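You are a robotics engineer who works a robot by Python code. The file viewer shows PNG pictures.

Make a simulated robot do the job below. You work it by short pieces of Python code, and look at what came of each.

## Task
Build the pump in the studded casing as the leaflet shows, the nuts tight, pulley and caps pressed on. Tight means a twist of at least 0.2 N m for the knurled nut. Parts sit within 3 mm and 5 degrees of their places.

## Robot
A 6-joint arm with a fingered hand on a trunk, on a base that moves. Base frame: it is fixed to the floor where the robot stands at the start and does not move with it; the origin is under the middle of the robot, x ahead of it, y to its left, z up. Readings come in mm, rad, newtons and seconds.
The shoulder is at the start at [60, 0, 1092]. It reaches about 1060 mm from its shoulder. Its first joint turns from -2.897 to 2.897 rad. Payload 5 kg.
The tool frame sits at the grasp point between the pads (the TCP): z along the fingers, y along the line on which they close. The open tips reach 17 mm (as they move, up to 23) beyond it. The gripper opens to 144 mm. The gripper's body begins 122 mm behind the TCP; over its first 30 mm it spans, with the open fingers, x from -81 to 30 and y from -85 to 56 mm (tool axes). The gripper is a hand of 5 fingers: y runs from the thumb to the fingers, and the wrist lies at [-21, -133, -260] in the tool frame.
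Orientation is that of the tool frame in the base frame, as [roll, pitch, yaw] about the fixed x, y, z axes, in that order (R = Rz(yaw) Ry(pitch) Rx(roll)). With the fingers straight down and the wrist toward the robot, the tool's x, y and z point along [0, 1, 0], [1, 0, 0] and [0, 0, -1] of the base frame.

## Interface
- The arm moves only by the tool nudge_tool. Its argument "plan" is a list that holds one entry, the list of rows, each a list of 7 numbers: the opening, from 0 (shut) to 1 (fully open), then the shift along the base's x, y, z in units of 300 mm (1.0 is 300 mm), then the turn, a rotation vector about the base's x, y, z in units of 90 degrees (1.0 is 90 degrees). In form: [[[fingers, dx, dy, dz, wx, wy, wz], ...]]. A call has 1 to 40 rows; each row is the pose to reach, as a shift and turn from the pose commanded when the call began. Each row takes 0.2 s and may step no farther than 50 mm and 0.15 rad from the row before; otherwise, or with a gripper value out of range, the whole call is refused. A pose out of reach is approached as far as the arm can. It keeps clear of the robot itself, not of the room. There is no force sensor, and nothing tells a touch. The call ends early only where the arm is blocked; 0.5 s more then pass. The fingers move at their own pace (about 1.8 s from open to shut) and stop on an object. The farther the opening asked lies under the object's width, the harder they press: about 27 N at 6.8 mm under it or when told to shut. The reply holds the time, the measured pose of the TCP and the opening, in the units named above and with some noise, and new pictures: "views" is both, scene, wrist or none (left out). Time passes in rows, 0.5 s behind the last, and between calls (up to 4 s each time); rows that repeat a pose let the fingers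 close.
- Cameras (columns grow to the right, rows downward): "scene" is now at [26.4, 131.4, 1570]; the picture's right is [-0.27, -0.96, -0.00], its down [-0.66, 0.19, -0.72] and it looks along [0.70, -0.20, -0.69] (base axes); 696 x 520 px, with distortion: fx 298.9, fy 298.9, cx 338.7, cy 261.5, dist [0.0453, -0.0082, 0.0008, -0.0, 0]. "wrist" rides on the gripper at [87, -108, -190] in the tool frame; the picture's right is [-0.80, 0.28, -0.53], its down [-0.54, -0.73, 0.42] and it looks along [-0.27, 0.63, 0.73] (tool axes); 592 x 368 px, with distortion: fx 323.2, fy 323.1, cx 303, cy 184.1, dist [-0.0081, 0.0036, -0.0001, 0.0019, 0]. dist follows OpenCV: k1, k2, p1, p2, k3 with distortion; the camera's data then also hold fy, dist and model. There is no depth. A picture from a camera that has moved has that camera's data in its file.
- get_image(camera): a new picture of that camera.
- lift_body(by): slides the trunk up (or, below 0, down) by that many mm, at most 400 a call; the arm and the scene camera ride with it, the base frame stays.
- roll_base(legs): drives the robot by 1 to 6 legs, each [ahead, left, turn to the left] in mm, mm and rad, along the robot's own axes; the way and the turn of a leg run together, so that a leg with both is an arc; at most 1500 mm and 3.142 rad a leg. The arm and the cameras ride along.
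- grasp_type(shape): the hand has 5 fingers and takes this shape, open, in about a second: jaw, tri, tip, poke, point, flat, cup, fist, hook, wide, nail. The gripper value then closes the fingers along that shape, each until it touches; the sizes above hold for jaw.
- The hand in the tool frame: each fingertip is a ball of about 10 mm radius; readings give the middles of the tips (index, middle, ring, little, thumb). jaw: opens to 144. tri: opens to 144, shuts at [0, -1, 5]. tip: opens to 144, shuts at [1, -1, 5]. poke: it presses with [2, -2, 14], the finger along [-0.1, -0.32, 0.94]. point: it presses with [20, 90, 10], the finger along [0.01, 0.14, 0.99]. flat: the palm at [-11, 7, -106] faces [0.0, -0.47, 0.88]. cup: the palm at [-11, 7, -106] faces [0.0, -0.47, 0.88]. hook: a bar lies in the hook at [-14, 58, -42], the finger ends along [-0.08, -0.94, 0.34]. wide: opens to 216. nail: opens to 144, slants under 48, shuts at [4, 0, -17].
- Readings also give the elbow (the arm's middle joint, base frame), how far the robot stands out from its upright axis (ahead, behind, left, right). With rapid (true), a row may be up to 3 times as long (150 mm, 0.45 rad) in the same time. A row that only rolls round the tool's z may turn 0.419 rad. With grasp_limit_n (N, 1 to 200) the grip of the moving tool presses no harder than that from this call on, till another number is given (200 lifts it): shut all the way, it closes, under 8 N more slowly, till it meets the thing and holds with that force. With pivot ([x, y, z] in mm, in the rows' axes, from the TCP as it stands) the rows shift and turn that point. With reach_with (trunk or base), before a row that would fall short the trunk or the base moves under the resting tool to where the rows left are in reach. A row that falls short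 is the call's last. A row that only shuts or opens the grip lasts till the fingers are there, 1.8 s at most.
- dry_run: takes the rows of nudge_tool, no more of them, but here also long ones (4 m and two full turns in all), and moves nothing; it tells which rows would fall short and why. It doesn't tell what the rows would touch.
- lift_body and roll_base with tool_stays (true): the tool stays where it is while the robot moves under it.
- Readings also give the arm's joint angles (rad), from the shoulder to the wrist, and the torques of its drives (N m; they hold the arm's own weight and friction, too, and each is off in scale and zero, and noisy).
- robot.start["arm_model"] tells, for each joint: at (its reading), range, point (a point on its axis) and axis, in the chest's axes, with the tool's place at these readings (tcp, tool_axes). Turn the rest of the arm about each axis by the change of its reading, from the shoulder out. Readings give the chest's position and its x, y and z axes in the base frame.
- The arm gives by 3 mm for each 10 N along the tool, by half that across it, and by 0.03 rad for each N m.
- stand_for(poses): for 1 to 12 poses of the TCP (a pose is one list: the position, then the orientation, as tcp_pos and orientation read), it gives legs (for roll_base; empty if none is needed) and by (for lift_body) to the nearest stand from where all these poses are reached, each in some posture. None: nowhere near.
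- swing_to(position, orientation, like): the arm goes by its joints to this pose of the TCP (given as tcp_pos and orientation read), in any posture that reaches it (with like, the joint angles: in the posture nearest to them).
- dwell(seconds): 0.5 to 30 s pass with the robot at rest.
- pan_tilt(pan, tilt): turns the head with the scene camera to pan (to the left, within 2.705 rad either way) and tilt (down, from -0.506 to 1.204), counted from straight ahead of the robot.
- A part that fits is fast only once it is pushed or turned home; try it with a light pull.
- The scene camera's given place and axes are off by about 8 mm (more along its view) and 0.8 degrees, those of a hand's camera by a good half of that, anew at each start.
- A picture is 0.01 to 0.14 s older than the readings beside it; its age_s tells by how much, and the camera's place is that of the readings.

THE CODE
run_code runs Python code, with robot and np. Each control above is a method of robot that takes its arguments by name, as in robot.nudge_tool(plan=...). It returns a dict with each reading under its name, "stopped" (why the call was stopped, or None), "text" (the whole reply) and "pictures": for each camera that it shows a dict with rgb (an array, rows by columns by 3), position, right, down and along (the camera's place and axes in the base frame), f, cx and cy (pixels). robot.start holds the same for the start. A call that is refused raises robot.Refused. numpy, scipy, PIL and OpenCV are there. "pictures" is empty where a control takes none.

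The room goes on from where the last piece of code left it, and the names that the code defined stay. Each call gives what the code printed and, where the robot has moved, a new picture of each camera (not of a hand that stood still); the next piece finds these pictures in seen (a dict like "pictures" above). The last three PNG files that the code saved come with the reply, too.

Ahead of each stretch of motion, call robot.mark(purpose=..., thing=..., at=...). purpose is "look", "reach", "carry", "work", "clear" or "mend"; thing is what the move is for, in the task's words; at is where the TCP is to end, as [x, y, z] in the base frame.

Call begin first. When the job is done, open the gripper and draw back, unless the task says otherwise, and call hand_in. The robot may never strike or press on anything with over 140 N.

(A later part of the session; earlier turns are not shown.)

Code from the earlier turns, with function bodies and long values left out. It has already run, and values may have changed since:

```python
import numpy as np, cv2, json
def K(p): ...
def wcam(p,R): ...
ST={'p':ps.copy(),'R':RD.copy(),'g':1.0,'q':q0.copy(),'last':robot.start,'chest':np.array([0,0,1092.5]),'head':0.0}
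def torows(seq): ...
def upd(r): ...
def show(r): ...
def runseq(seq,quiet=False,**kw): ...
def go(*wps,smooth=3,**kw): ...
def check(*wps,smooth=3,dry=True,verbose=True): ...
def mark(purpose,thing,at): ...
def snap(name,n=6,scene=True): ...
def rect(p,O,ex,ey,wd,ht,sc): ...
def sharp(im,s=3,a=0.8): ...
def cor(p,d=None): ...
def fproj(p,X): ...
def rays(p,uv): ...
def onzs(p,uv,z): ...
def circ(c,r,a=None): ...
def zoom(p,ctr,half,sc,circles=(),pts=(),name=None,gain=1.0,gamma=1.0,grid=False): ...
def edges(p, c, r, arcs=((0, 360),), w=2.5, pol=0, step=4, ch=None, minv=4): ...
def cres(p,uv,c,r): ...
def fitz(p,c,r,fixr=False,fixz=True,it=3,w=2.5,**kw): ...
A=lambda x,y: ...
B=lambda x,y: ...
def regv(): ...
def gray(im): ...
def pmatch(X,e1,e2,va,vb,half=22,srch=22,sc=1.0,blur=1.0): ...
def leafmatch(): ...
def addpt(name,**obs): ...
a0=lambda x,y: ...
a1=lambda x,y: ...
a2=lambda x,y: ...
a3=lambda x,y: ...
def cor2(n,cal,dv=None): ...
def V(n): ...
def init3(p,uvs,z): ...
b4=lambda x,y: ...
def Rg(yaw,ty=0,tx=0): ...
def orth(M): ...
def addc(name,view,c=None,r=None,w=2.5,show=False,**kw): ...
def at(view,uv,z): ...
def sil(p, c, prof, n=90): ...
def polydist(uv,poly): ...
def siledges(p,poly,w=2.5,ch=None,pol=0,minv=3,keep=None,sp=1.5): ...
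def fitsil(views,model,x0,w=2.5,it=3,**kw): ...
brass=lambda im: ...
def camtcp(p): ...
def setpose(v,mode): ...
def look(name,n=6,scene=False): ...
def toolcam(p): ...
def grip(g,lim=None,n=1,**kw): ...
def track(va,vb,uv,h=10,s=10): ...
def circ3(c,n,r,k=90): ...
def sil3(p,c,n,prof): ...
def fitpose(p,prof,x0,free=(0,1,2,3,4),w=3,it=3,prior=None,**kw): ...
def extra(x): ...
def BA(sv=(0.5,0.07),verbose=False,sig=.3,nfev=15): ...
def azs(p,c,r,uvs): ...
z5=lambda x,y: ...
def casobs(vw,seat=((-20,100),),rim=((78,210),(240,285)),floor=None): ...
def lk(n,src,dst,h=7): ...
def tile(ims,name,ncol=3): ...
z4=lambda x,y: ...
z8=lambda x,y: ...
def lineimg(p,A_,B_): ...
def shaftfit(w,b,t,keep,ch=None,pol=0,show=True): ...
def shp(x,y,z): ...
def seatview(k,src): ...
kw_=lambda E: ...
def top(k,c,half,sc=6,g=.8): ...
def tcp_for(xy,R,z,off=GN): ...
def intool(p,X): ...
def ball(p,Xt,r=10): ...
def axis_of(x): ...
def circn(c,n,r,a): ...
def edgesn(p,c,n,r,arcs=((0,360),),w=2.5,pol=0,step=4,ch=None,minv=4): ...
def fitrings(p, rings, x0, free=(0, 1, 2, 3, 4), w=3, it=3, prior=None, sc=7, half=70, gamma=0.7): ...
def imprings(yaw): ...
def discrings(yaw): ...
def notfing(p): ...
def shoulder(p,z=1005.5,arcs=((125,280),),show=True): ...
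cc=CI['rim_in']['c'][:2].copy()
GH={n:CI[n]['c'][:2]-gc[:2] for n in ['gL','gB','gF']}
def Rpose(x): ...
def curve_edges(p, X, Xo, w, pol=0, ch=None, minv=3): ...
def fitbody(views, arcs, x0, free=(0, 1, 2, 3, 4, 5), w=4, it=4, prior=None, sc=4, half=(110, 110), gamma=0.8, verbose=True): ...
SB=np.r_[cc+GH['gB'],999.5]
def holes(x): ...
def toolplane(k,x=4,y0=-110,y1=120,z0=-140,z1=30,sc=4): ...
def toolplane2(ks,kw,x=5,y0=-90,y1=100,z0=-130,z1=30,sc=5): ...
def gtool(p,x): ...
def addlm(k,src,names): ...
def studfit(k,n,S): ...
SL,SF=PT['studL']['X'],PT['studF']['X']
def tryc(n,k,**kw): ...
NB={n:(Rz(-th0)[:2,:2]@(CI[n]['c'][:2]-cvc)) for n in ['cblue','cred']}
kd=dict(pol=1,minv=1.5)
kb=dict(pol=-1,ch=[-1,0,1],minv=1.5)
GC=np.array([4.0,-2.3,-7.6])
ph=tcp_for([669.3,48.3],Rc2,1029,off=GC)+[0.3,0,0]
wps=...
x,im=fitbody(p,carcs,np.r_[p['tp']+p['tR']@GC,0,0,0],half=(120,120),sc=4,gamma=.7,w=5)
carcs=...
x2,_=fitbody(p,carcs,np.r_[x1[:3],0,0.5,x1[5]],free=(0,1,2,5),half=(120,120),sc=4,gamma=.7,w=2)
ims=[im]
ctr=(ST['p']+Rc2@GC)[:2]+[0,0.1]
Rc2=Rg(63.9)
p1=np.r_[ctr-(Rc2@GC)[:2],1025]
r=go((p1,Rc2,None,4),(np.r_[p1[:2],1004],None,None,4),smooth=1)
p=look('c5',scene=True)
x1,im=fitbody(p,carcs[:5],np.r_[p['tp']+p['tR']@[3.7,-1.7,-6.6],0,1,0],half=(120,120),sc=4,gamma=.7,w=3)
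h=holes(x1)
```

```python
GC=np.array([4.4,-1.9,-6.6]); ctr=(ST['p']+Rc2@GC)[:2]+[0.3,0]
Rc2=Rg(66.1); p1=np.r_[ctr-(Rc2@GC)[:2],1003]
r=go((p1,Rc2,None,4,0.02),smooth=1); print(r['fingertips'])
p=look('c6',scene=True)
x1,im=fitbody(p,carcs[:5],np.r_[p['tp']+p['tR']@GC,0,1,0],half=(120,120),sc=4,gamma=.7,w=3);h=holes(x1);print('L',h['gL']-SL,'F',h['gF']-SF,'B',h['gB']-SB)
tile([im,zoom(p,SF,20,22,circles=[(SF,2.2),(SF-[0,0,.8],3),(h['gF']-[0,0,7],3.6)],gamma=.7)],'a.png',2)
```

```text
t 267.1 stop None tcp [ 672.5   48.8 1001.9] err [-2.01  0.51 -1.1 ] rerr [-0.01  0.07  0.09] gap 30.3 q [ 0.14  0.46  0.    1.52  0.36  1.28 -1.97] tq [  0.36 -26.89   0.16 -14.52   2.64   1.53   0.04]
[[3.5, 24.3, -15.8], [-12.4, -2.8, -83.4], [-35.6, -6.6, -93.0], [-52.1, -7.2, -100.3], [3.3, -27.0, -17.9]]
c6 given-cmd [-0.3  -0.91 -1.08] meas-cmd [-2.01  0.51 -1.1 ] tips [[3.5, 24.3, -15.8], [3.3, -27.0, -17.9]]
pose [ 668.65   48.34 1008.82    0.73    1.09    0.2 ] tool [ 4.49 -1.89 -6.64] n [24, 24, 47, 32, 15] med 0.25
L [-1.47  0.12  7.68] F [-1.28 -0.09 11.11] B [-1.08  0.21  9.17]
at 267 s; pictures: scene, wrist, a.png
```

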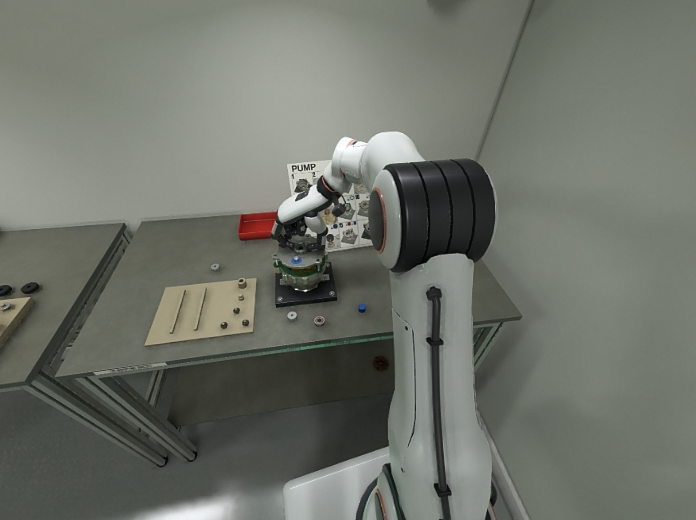

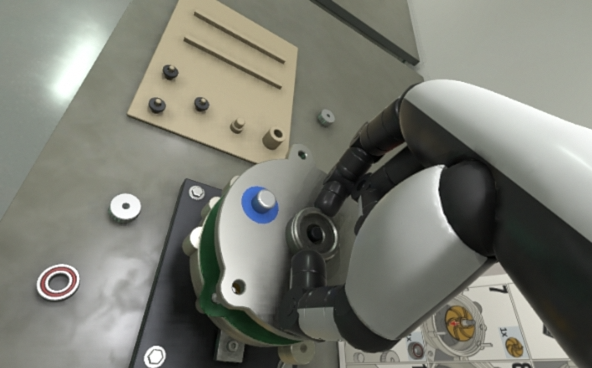

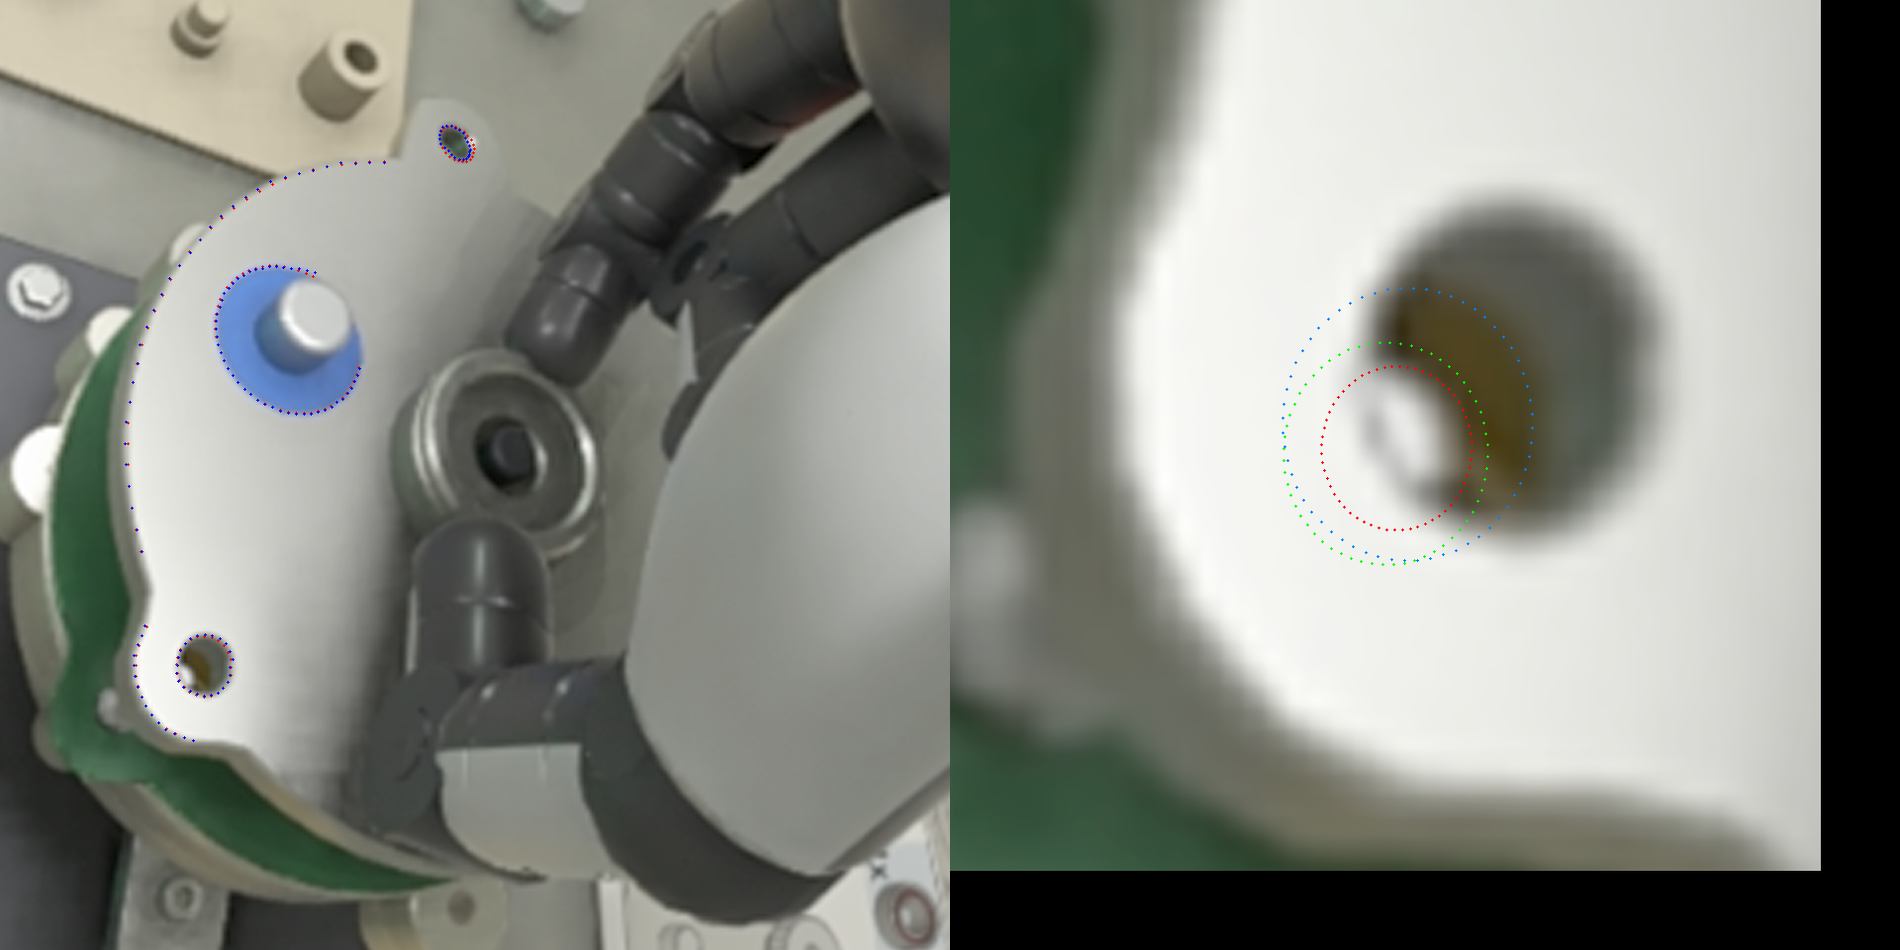

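```python
p1=ST['p']+[0.5,0,-1]
r=go((p1,None,None,2),(p1+[0,0,-9],None,None,2.25),smooth=1); print(r['fingertips'])
p=look('c7')
x1,im=fitbody(p,carcs[:5],np.r_[p['tp']+p['tR']@GC,0,1,0],half=(120,120),sc=4,gamma=.7,w=4);h=holes(x1);print('L',h['gL']-SL,'F',h['gF']-SF,'B',h['gB']-SB)
tile([im],'a.png',2)
```

```text
t 268.5 stop None tcp [675.1  47.7 991.7] err [ 0.09 -0.59 -1.3 ] rerr [-0.07  0.22  0.09] gap 30.3 q [ 0.14  0.47  0.    1.53  0.37  1.26 -1.98] tq [  0.17 -27.85   0.22 -13.91   2.76   1.48   0.04]
[[3.5, 24.3, -15.8], [-12.4, -2.8, -83.4], [-35.6, -6.6, -93.0], [-52.1, -7.2, -100.3], [3.3, -27.0, -17.9]]
c7 given-cmd [-0.16 -0.05  0.02] meas-cmd [ 0.09 -0.59 -1.3 ] tips [[3.5, 24.3, -15.8], [3.3, -27.0, -17.9]]
pose [670.15  48.09 999.46  -0.32   1.46  -0.05] tool [ 4.48 -1.9  -7.04] n [19, 24, 47, 32, 15] med 0.24
L [ 0.36 -0.16 -2.09] F [ 0.06 -0.12  1.04] B [ 0.3  -0.27  1.03]
at 269 s; pictures: scene, wrist, a.png
```

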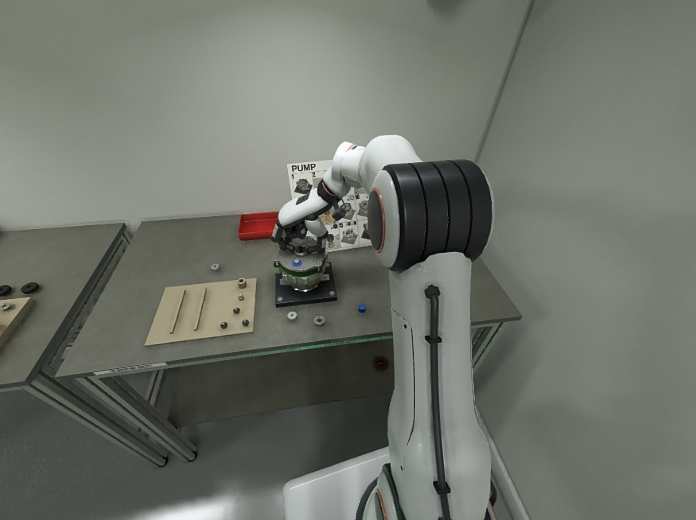

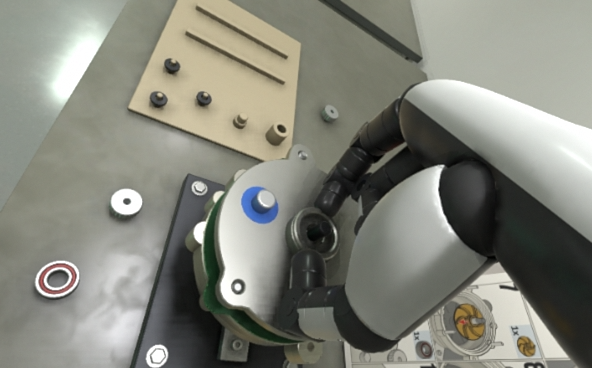

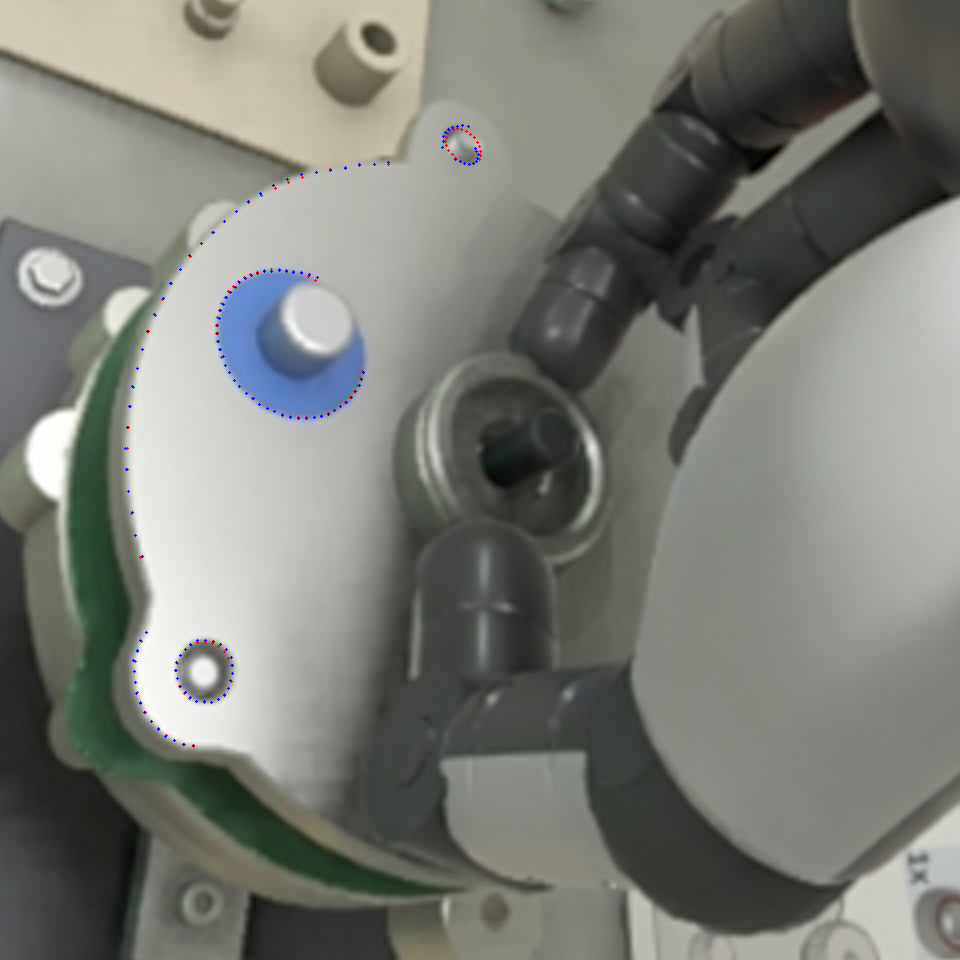

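```python
r=go((np.r_[ST['p'][:2],976],None,None,4.3),(np.r_[ST['p'][:2],971.5],None,None,2.3),smooth=1); print(r['fingertips'])
p=look('c8',scene=True)
x1,im=fitbody(p,carcs[2:5]+carcs[:2],np.r_[p['tp']+p['tR']@GC,0,1,0],half=(120,120),sc=4,gamma=.7,w=4)
tile([im,zoom(V('s:c8'),np.r_[cc,980],38,12,gamma=.7)],'a.png',2)
```

```text
t 270.2 stop None tcp [676.3  48.7 981.8] err [ 1.29  0.41 10.3 ] rerr [ 0.32 -0.08 -0.2 ] gap 16.8 q [ 0.14  0.49  0.    1.54  0.4   1.23 -1.99] tq [ -0.21 -17.79   0.36  -7.77   0.47  -0.24  -0.18]
[[6.0, 13.5, -21.2], [-11.9, -3.0, -83.7], [-35.1, -7.2, -92.0], [-54.5, -8.2, -100.0], [4.2, -14.5, -21.6]]
c8 given-cmd [1.54 0.28 9.64] meas-cmd [ 1.29  0.41 10.3 ] tips [[6.0, 13.5, -21.2], [4.2, -14.5, -21.6]]
pose [669.08  48.29 978.81   0.08   0.07   0.41] tool [ 6.26 -3.1   0.28] n [47, 32, 15, 20, 21] med 0.22
at 270 s; pictures: scene, wrist, a.png
```

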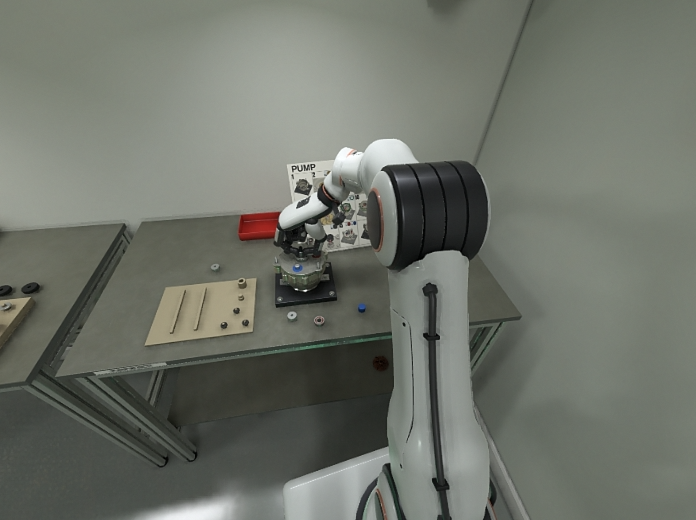

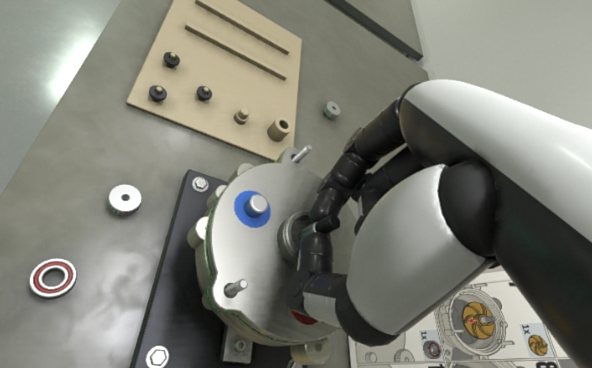

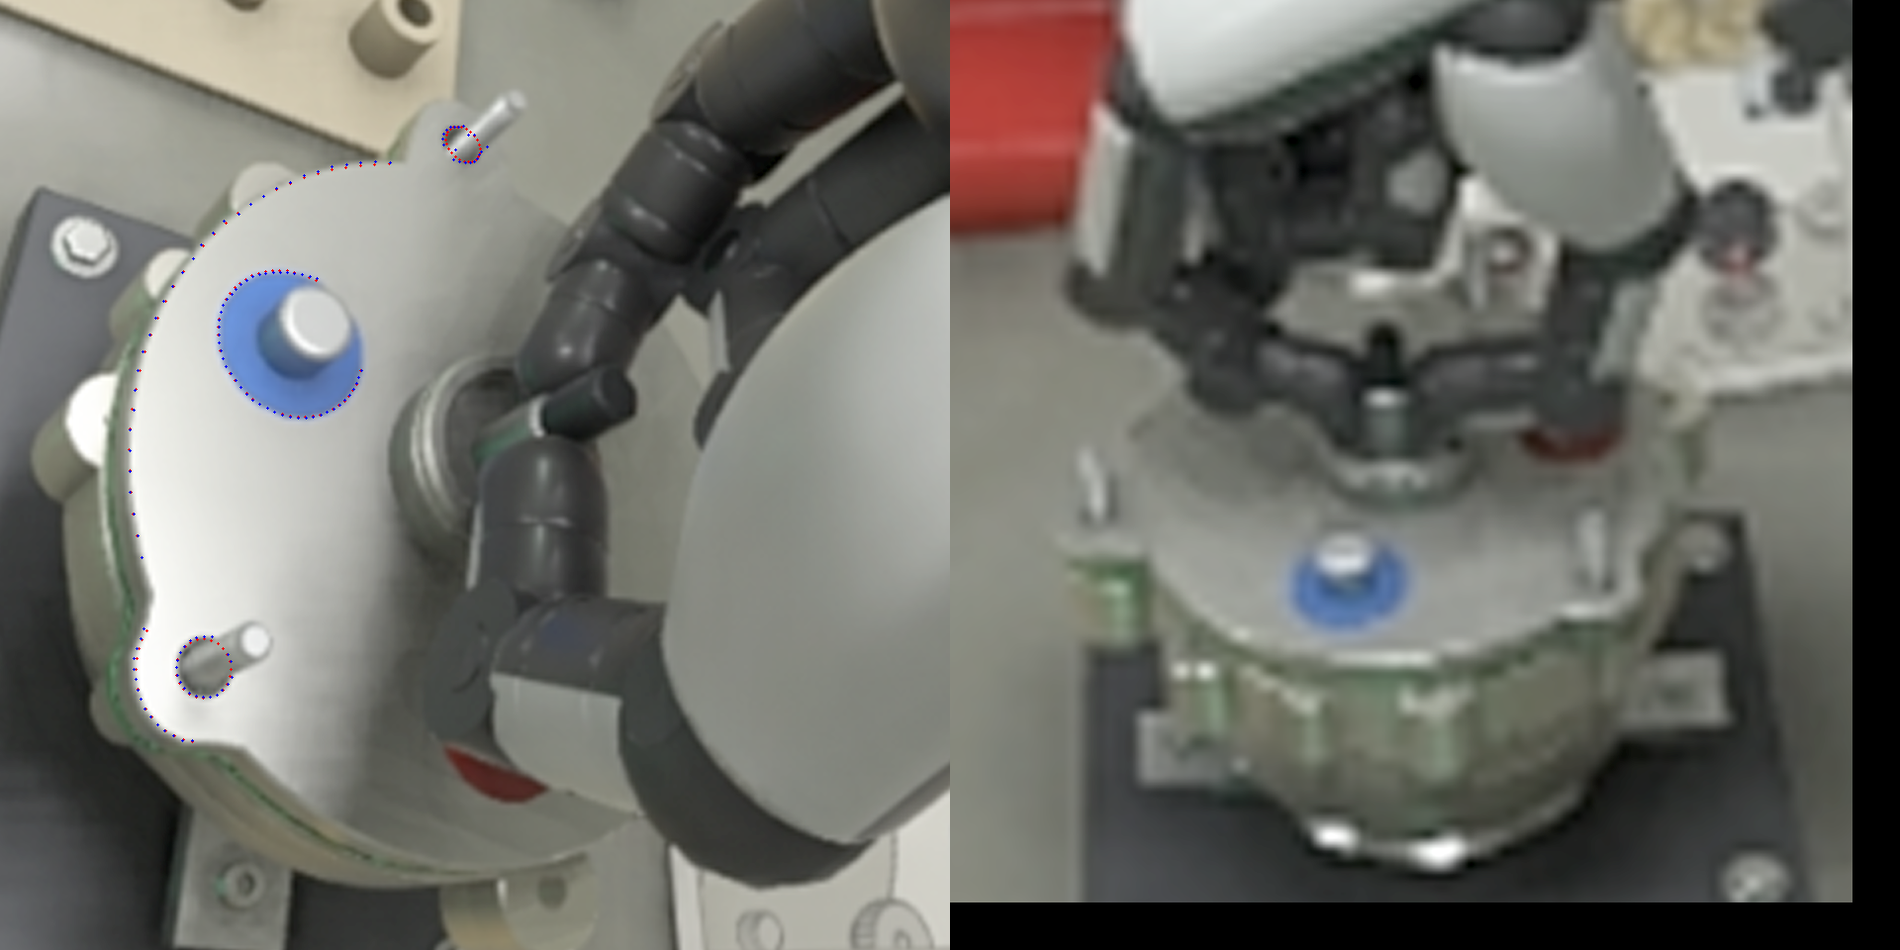

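```python
mark('clear','cover',[675,48,1040])
r=runseq([(np.r_[ST['p'][:2],981.5],Rc2,0.1),(np.r_[ST['p'][:2],983],Rc2,0.2),(np.r_[ST['p'][:2],983],Rc2,0.2)],grasp_limit_n=200); print(r['fingertips'])
if r['finger_gap']>22:
    r=go(([675,48.3,1038],Rg(60),0.21,20),smooth=2)
p=look('c9',scene=True)
x1,im=fitbody(p,carcs[2:5]+carcs[:2],np.r_[cc,979,0,0,0],half=(100,100),sc=4.7,gamma=.7,w=4)
tile([im,zoom(V('s:c9'),np.r_[cc,980],38,12,gamma=.7)],'a.png',2)
```

```text
t 271.3 stop None tcp [675.1  47.9 982.4] err [ 0.09 -0.39 -0.6 ] rerr [0.06 0.35 0.03] gap 21.3 q [ 0.14  0.48  0.    1.54  0.38  1.24 -1.98] tq [ -0.02 -25.38   0.28 -12.95   2.09   1.03   0.01]
[[4.2, 18.6, -19.6], [-12.5, -4.2, -82.3], [-35.1, -7.5, -90.9], [-54.3, -8.4, -97.6], [3.1, -20.4, -19.7]]
c9 given-cmd [0.65 1.66 1.91] meas-cmd [ 0.09 -0.39 -0.6 ] tips [[4.2, 18.6, -19.6], [3.1, -20.4, -19.7]]
pose [669.25  47.84 980.57  -0.15  -0.03   0.4 ] tool [ 5.16 -3.13  2.76] n [47, 32, 15, 18, 22] med 0.23
at 272 s; pictures: scene, wrist, a.png
```

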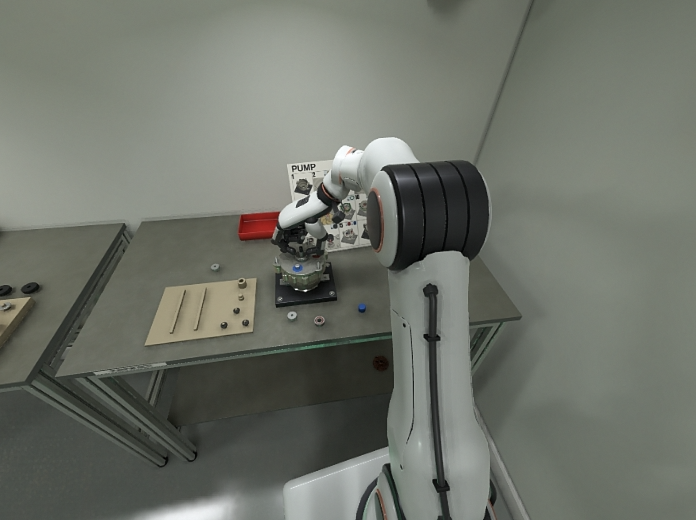

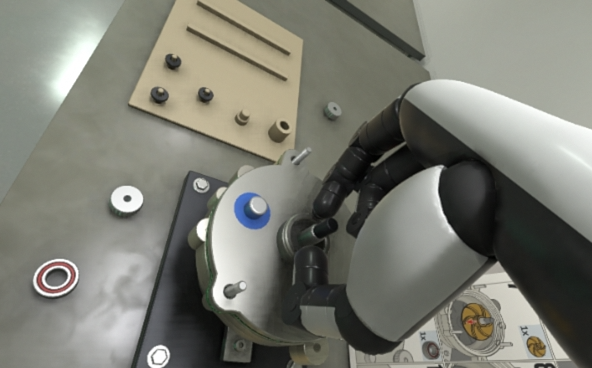

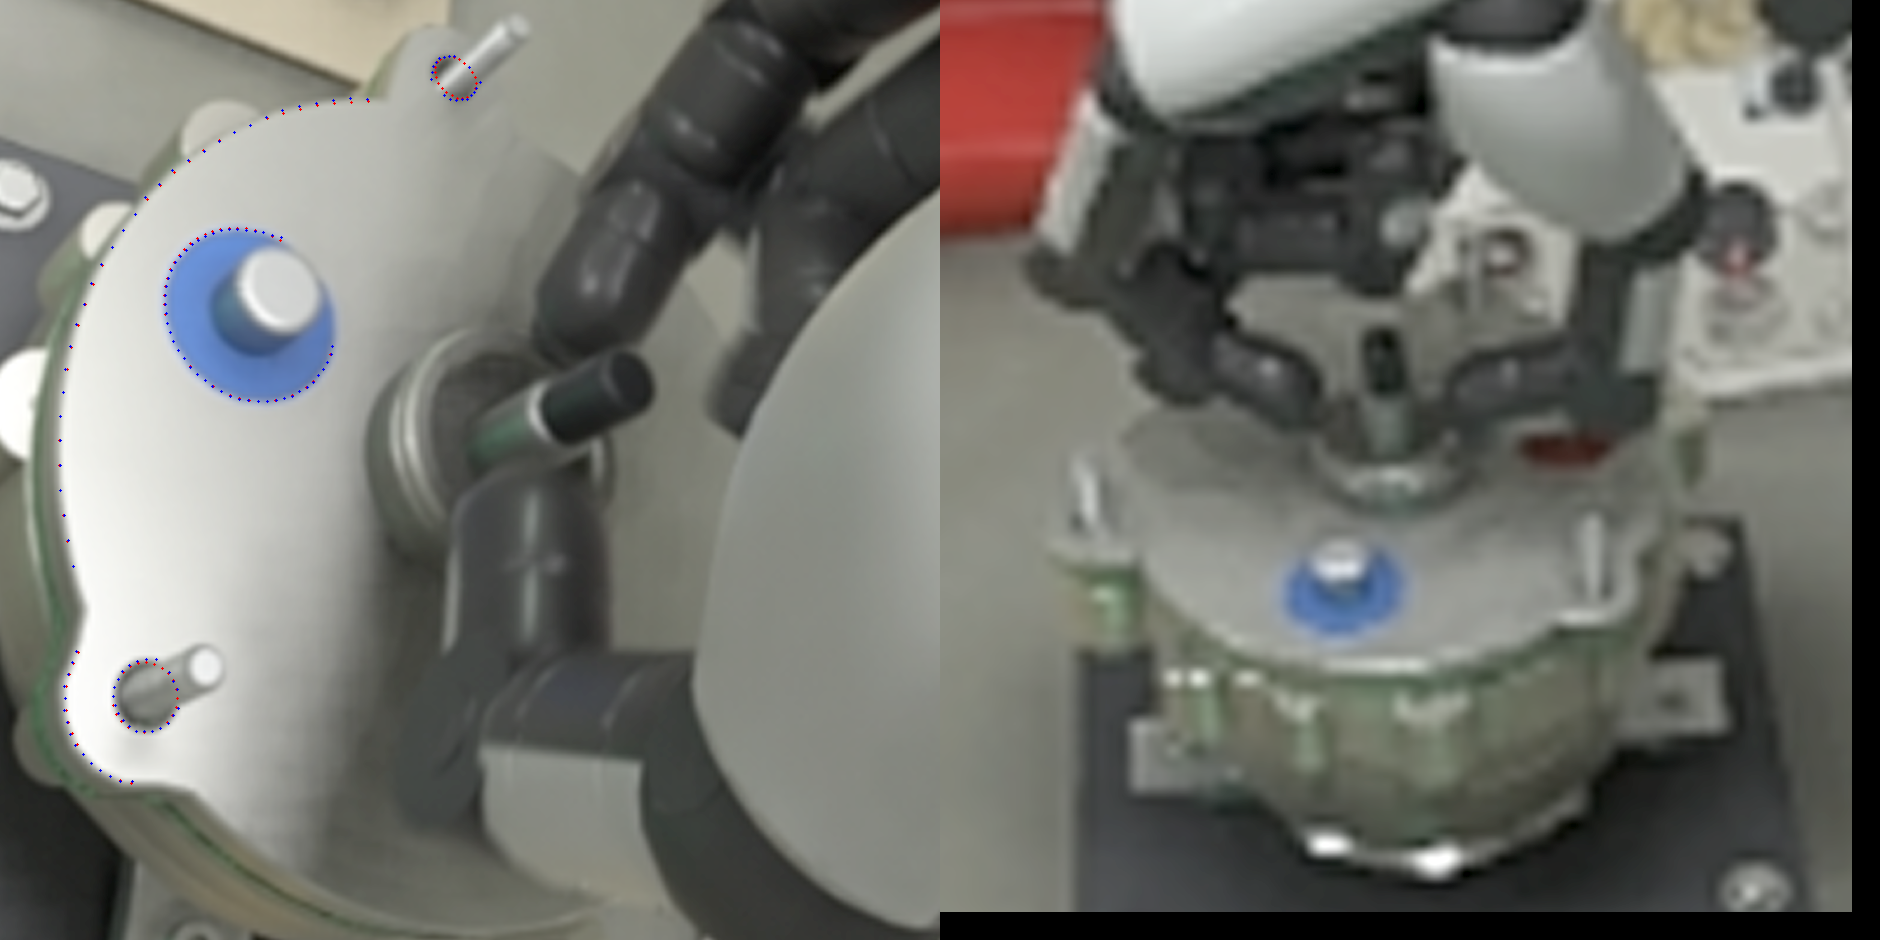

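```python
W0={'w1':[615.5,253,879],'w2':[574.5,287,879],'w3':[567.5,231,879]}
ims=[]
for k in ['w:th5','w:th2','w:sh1','w:c9']:
    for n in W0:
        ims.append(zoom(V(k),np.array(W0[n],float),24,10,circles=[(np.array(W0[n],float),9)],gamma=.7));cv2.putText(ims[-1],k+' '+n,(5,20),0,.7,(255,0,0),2)
tile(ims,'a.png',3)
```

```text
at 272 s; pictures: a.png
```

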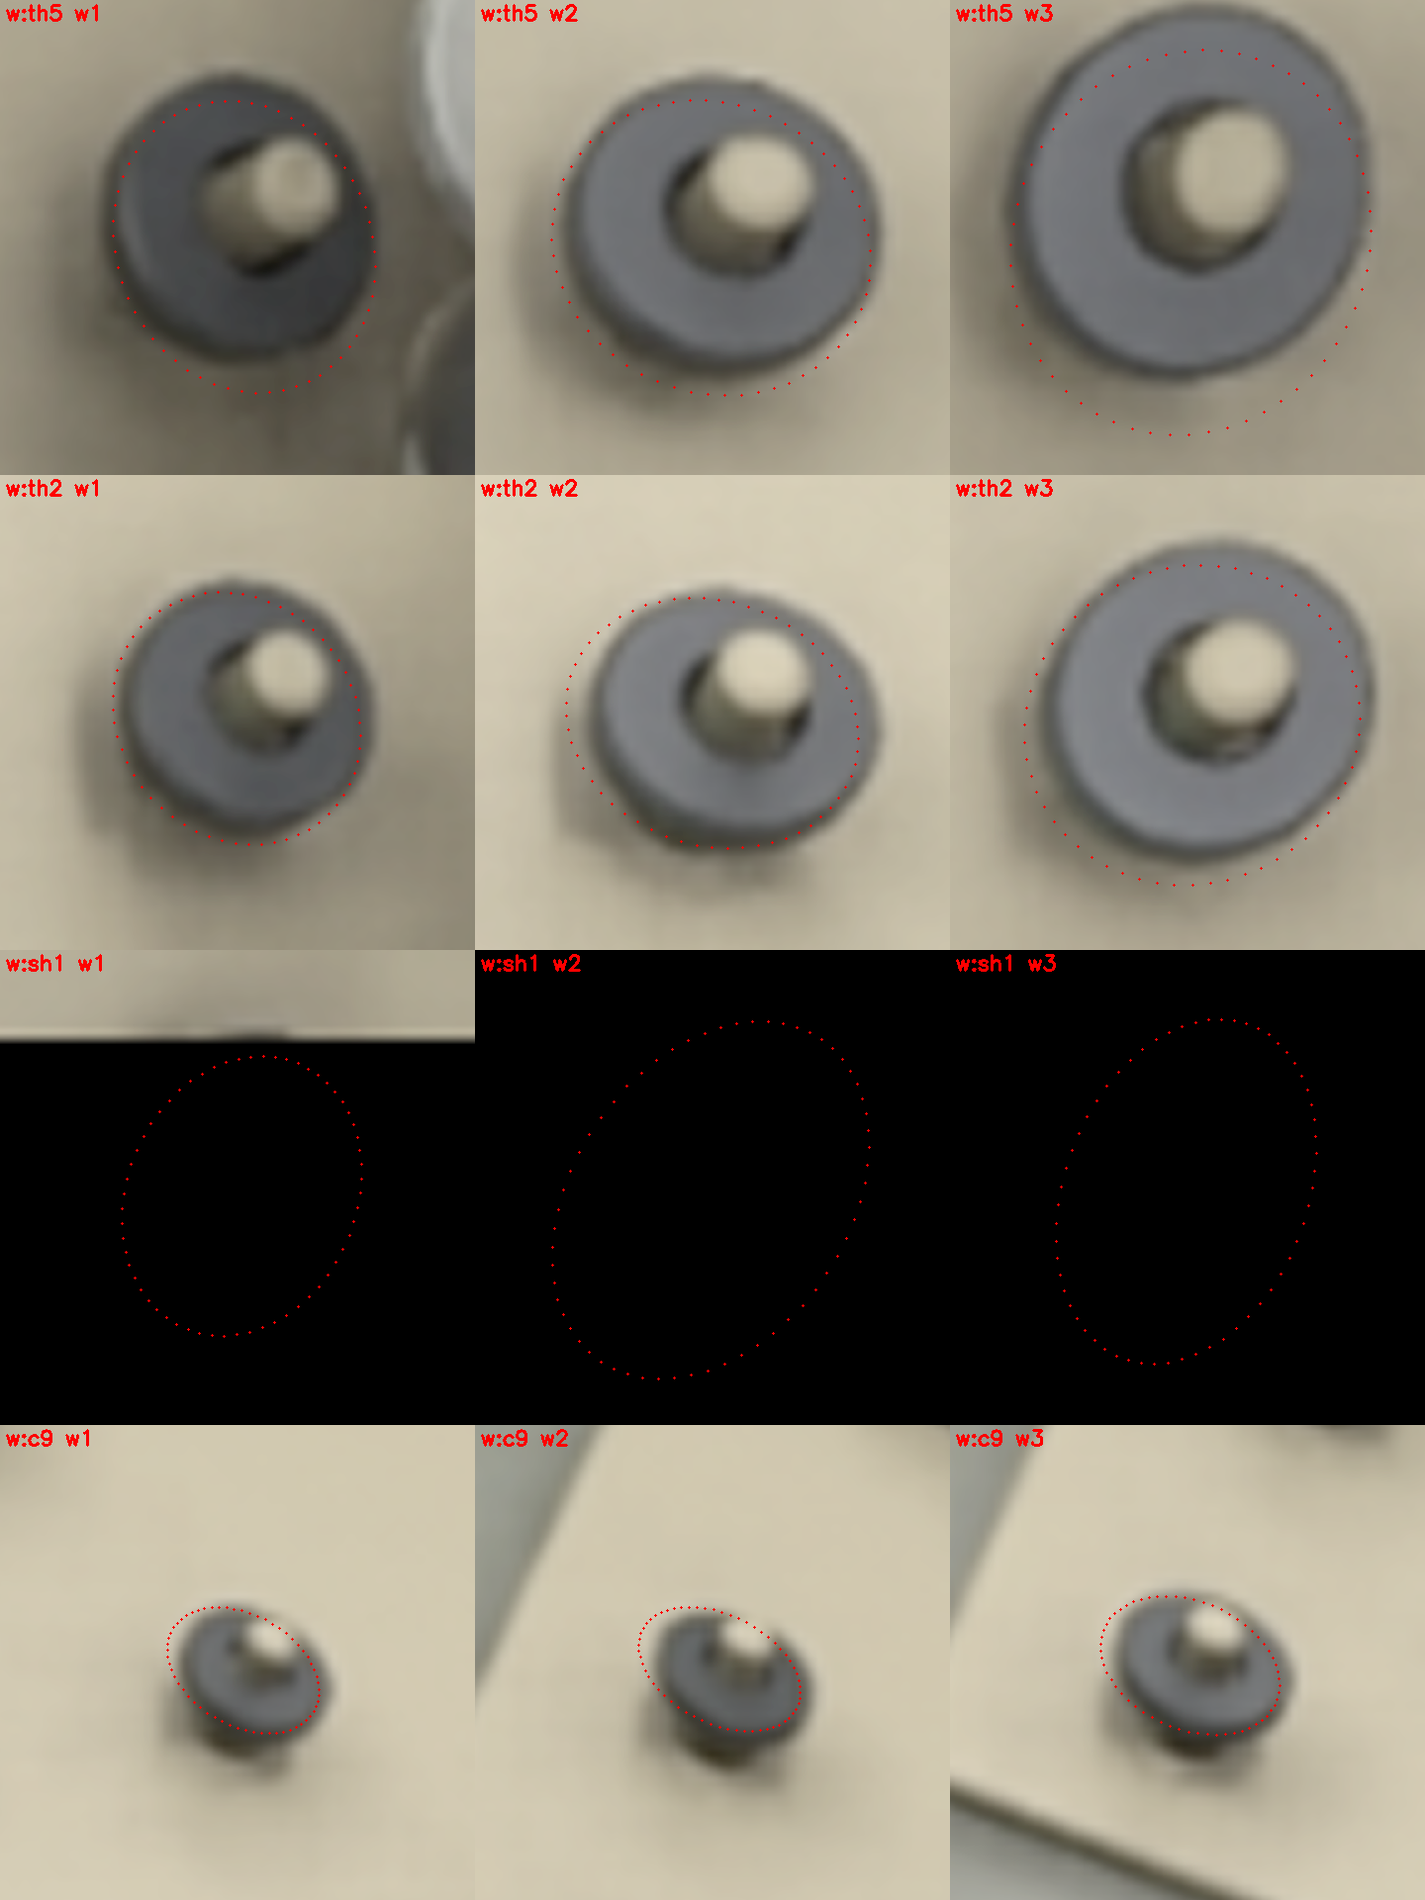

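```python
WS={}
vs_=['w:th2','w:th5','w:th3','w:g10','w:g5','w:sh12','w:bush30']
for n,c0 in W0.items():
    c0=np.array(c0,float)+[1.2,1,0]
    for k in vs_:
        w=V(k);az=np.degrees(np.arctan2(*(c0[:2]-w['position'][:2])[::-1]))
        try: addc(n+'c',k,c=c0,r=9,pol=1,arcs=((az-115,az+115),),step=8,w=4) if False else None
        except: pass
    x,E=fitsil(vs_,lambda x:(x[:2],[(x[3],x[2]-2.4),(x[3],x[2])]),np.r_[c0,9],pol=1,ch=[.3,.59,.11],w=5,it=4)
    WS[n]=x
ims=[]
for k in ['w:th5','w:th2','w:g10']:
    for n,x in WS.items():
        ims.append(zoom(V(k),x[:3],24,10,circles=[(x[:3],x[3]),(x[:3]-[0,0,2.4],x[3]),(x[:3],3.7),(x[:3]+[0,0,7],3)],gamma=.7))
tile(ims,'a.png',3)
```

```text
fit [617.25 254.5  878.53   8.94] n [54, 59, 51, 28, 28, 0, 28] med 0.37
fit [578.28 291.35 871.85   9.33] n [60, 67, 56, 21, 20, 0, 21] med 0.24
fit [570.06 233.67 873.25   9.27] n [71, 80, 60, 19, 19, 0, 19] med 0.23
at 272 s; pictures: a.png
```

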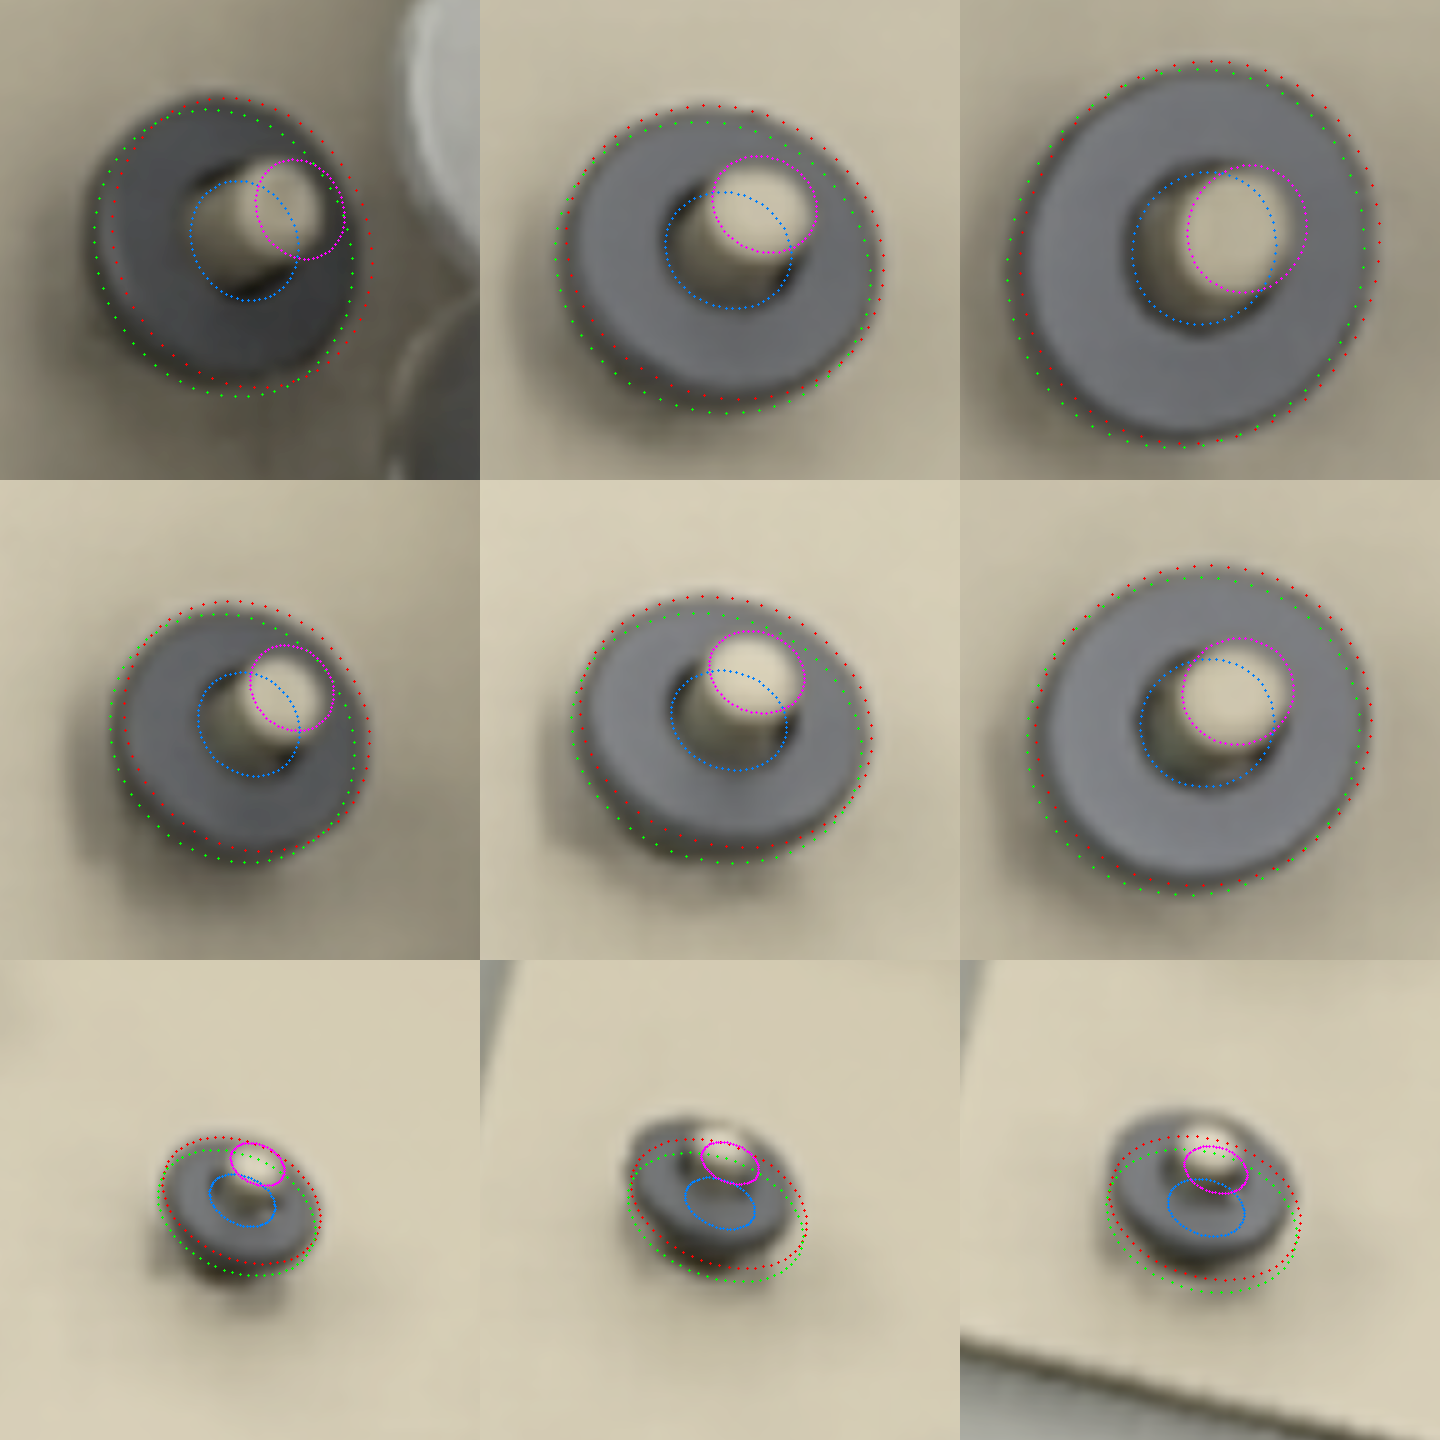

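```python
for n,c0 in W0.items():
    x,E=fitsil(['w:th2','w:th5','w:th3','w:g10','w:g5'],lambda x:(x[:2],[(9,876.1),(9,878.5)]),np.array(c0[:2],float)+[1.2,1],pol=1,ch=[.3,.59,.11],w=4,it=4); WS[n]=x
Rw=Rg(65); ph=tcp_for(WS['w1'],Rw,893,off=(3.3,-1,0))
mark('reach','dark washer',[ph[0],ph[1],869])
wps=[(ST['p']+[0,0,48],None,0.19,18),([650,140,1025],Rw,0.19,42),(ph+[3,-12,45],None,None,45),(ph,None,None,24)]
check(*wps,dry=False)
r=go(*wps); print(r['fingertips'])
p=look('w1',scene=True)
x,E=fitsil([p],lambda x:(x[:2],[(9,876.1),(9,878.5)]),WS['w1'],pol=1,ch=[.3,.59,.11],w=3);print(intool(p,np.r_[x,878.5]))
tile([zoom(p,np.r_[x,878],50,9,circles=[(np.r_[x,878.5],9),(np.r_[x,876.1],9),(np.r_[x,885.5],3)],gamma=.7),zoom(V('s:w1'),np.r_[cc,980],38,12,gamma=.7)],'a.png',2)
```

```text
fit [617.27 254.49] n [54, 60, 51, 28, 29] med 0.38
fit [576.41 288.31] n [56, 62, 55, 29, 29] med 0.38
fit [568.84 232.57] n [71, 37, 57, 37, 37] med 0.37
rows 14 maxerr 0.0 qend [-0.23  0.48  0.    1.8   0.71  0.75 -1.78] min|q6| 0.75 maxdq [0.05 0.03 0.   0.05 0.06 0.08 0.06]
t 274.9 stop None tcp [620.1 254.3 893.6] err [-0.59  0.9   0.6 ] rerr [ 0.04  0.17 -0.07] gap 28.6 q [-0.23  0.48  0.    1.79  0.71  0.75 -1.78] tq [  0.62 -25.25   0.18 -11.98   1.66   0.48  -0.03]
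[[3.3, 24.2, -16.2], [-12.3, -4.8, -66.9], [-34.4, -10.1, -78.9], [-52.4, -11.8, -87.8], [2.7, -25.1, -18.2]]
w1 given-cmd [0.12 1.82 1.08] meas-cmd [-0.59  0.9   0.6 ] tips [[3.3, 24.2, -16.2], [2.7, -25.1, -18.2]]
fit [617.78 253.99] n [33] med 0.12
[ 2.24 -1.47 15.11]
at 275 s; pictures: scene, wrist, a.png
```

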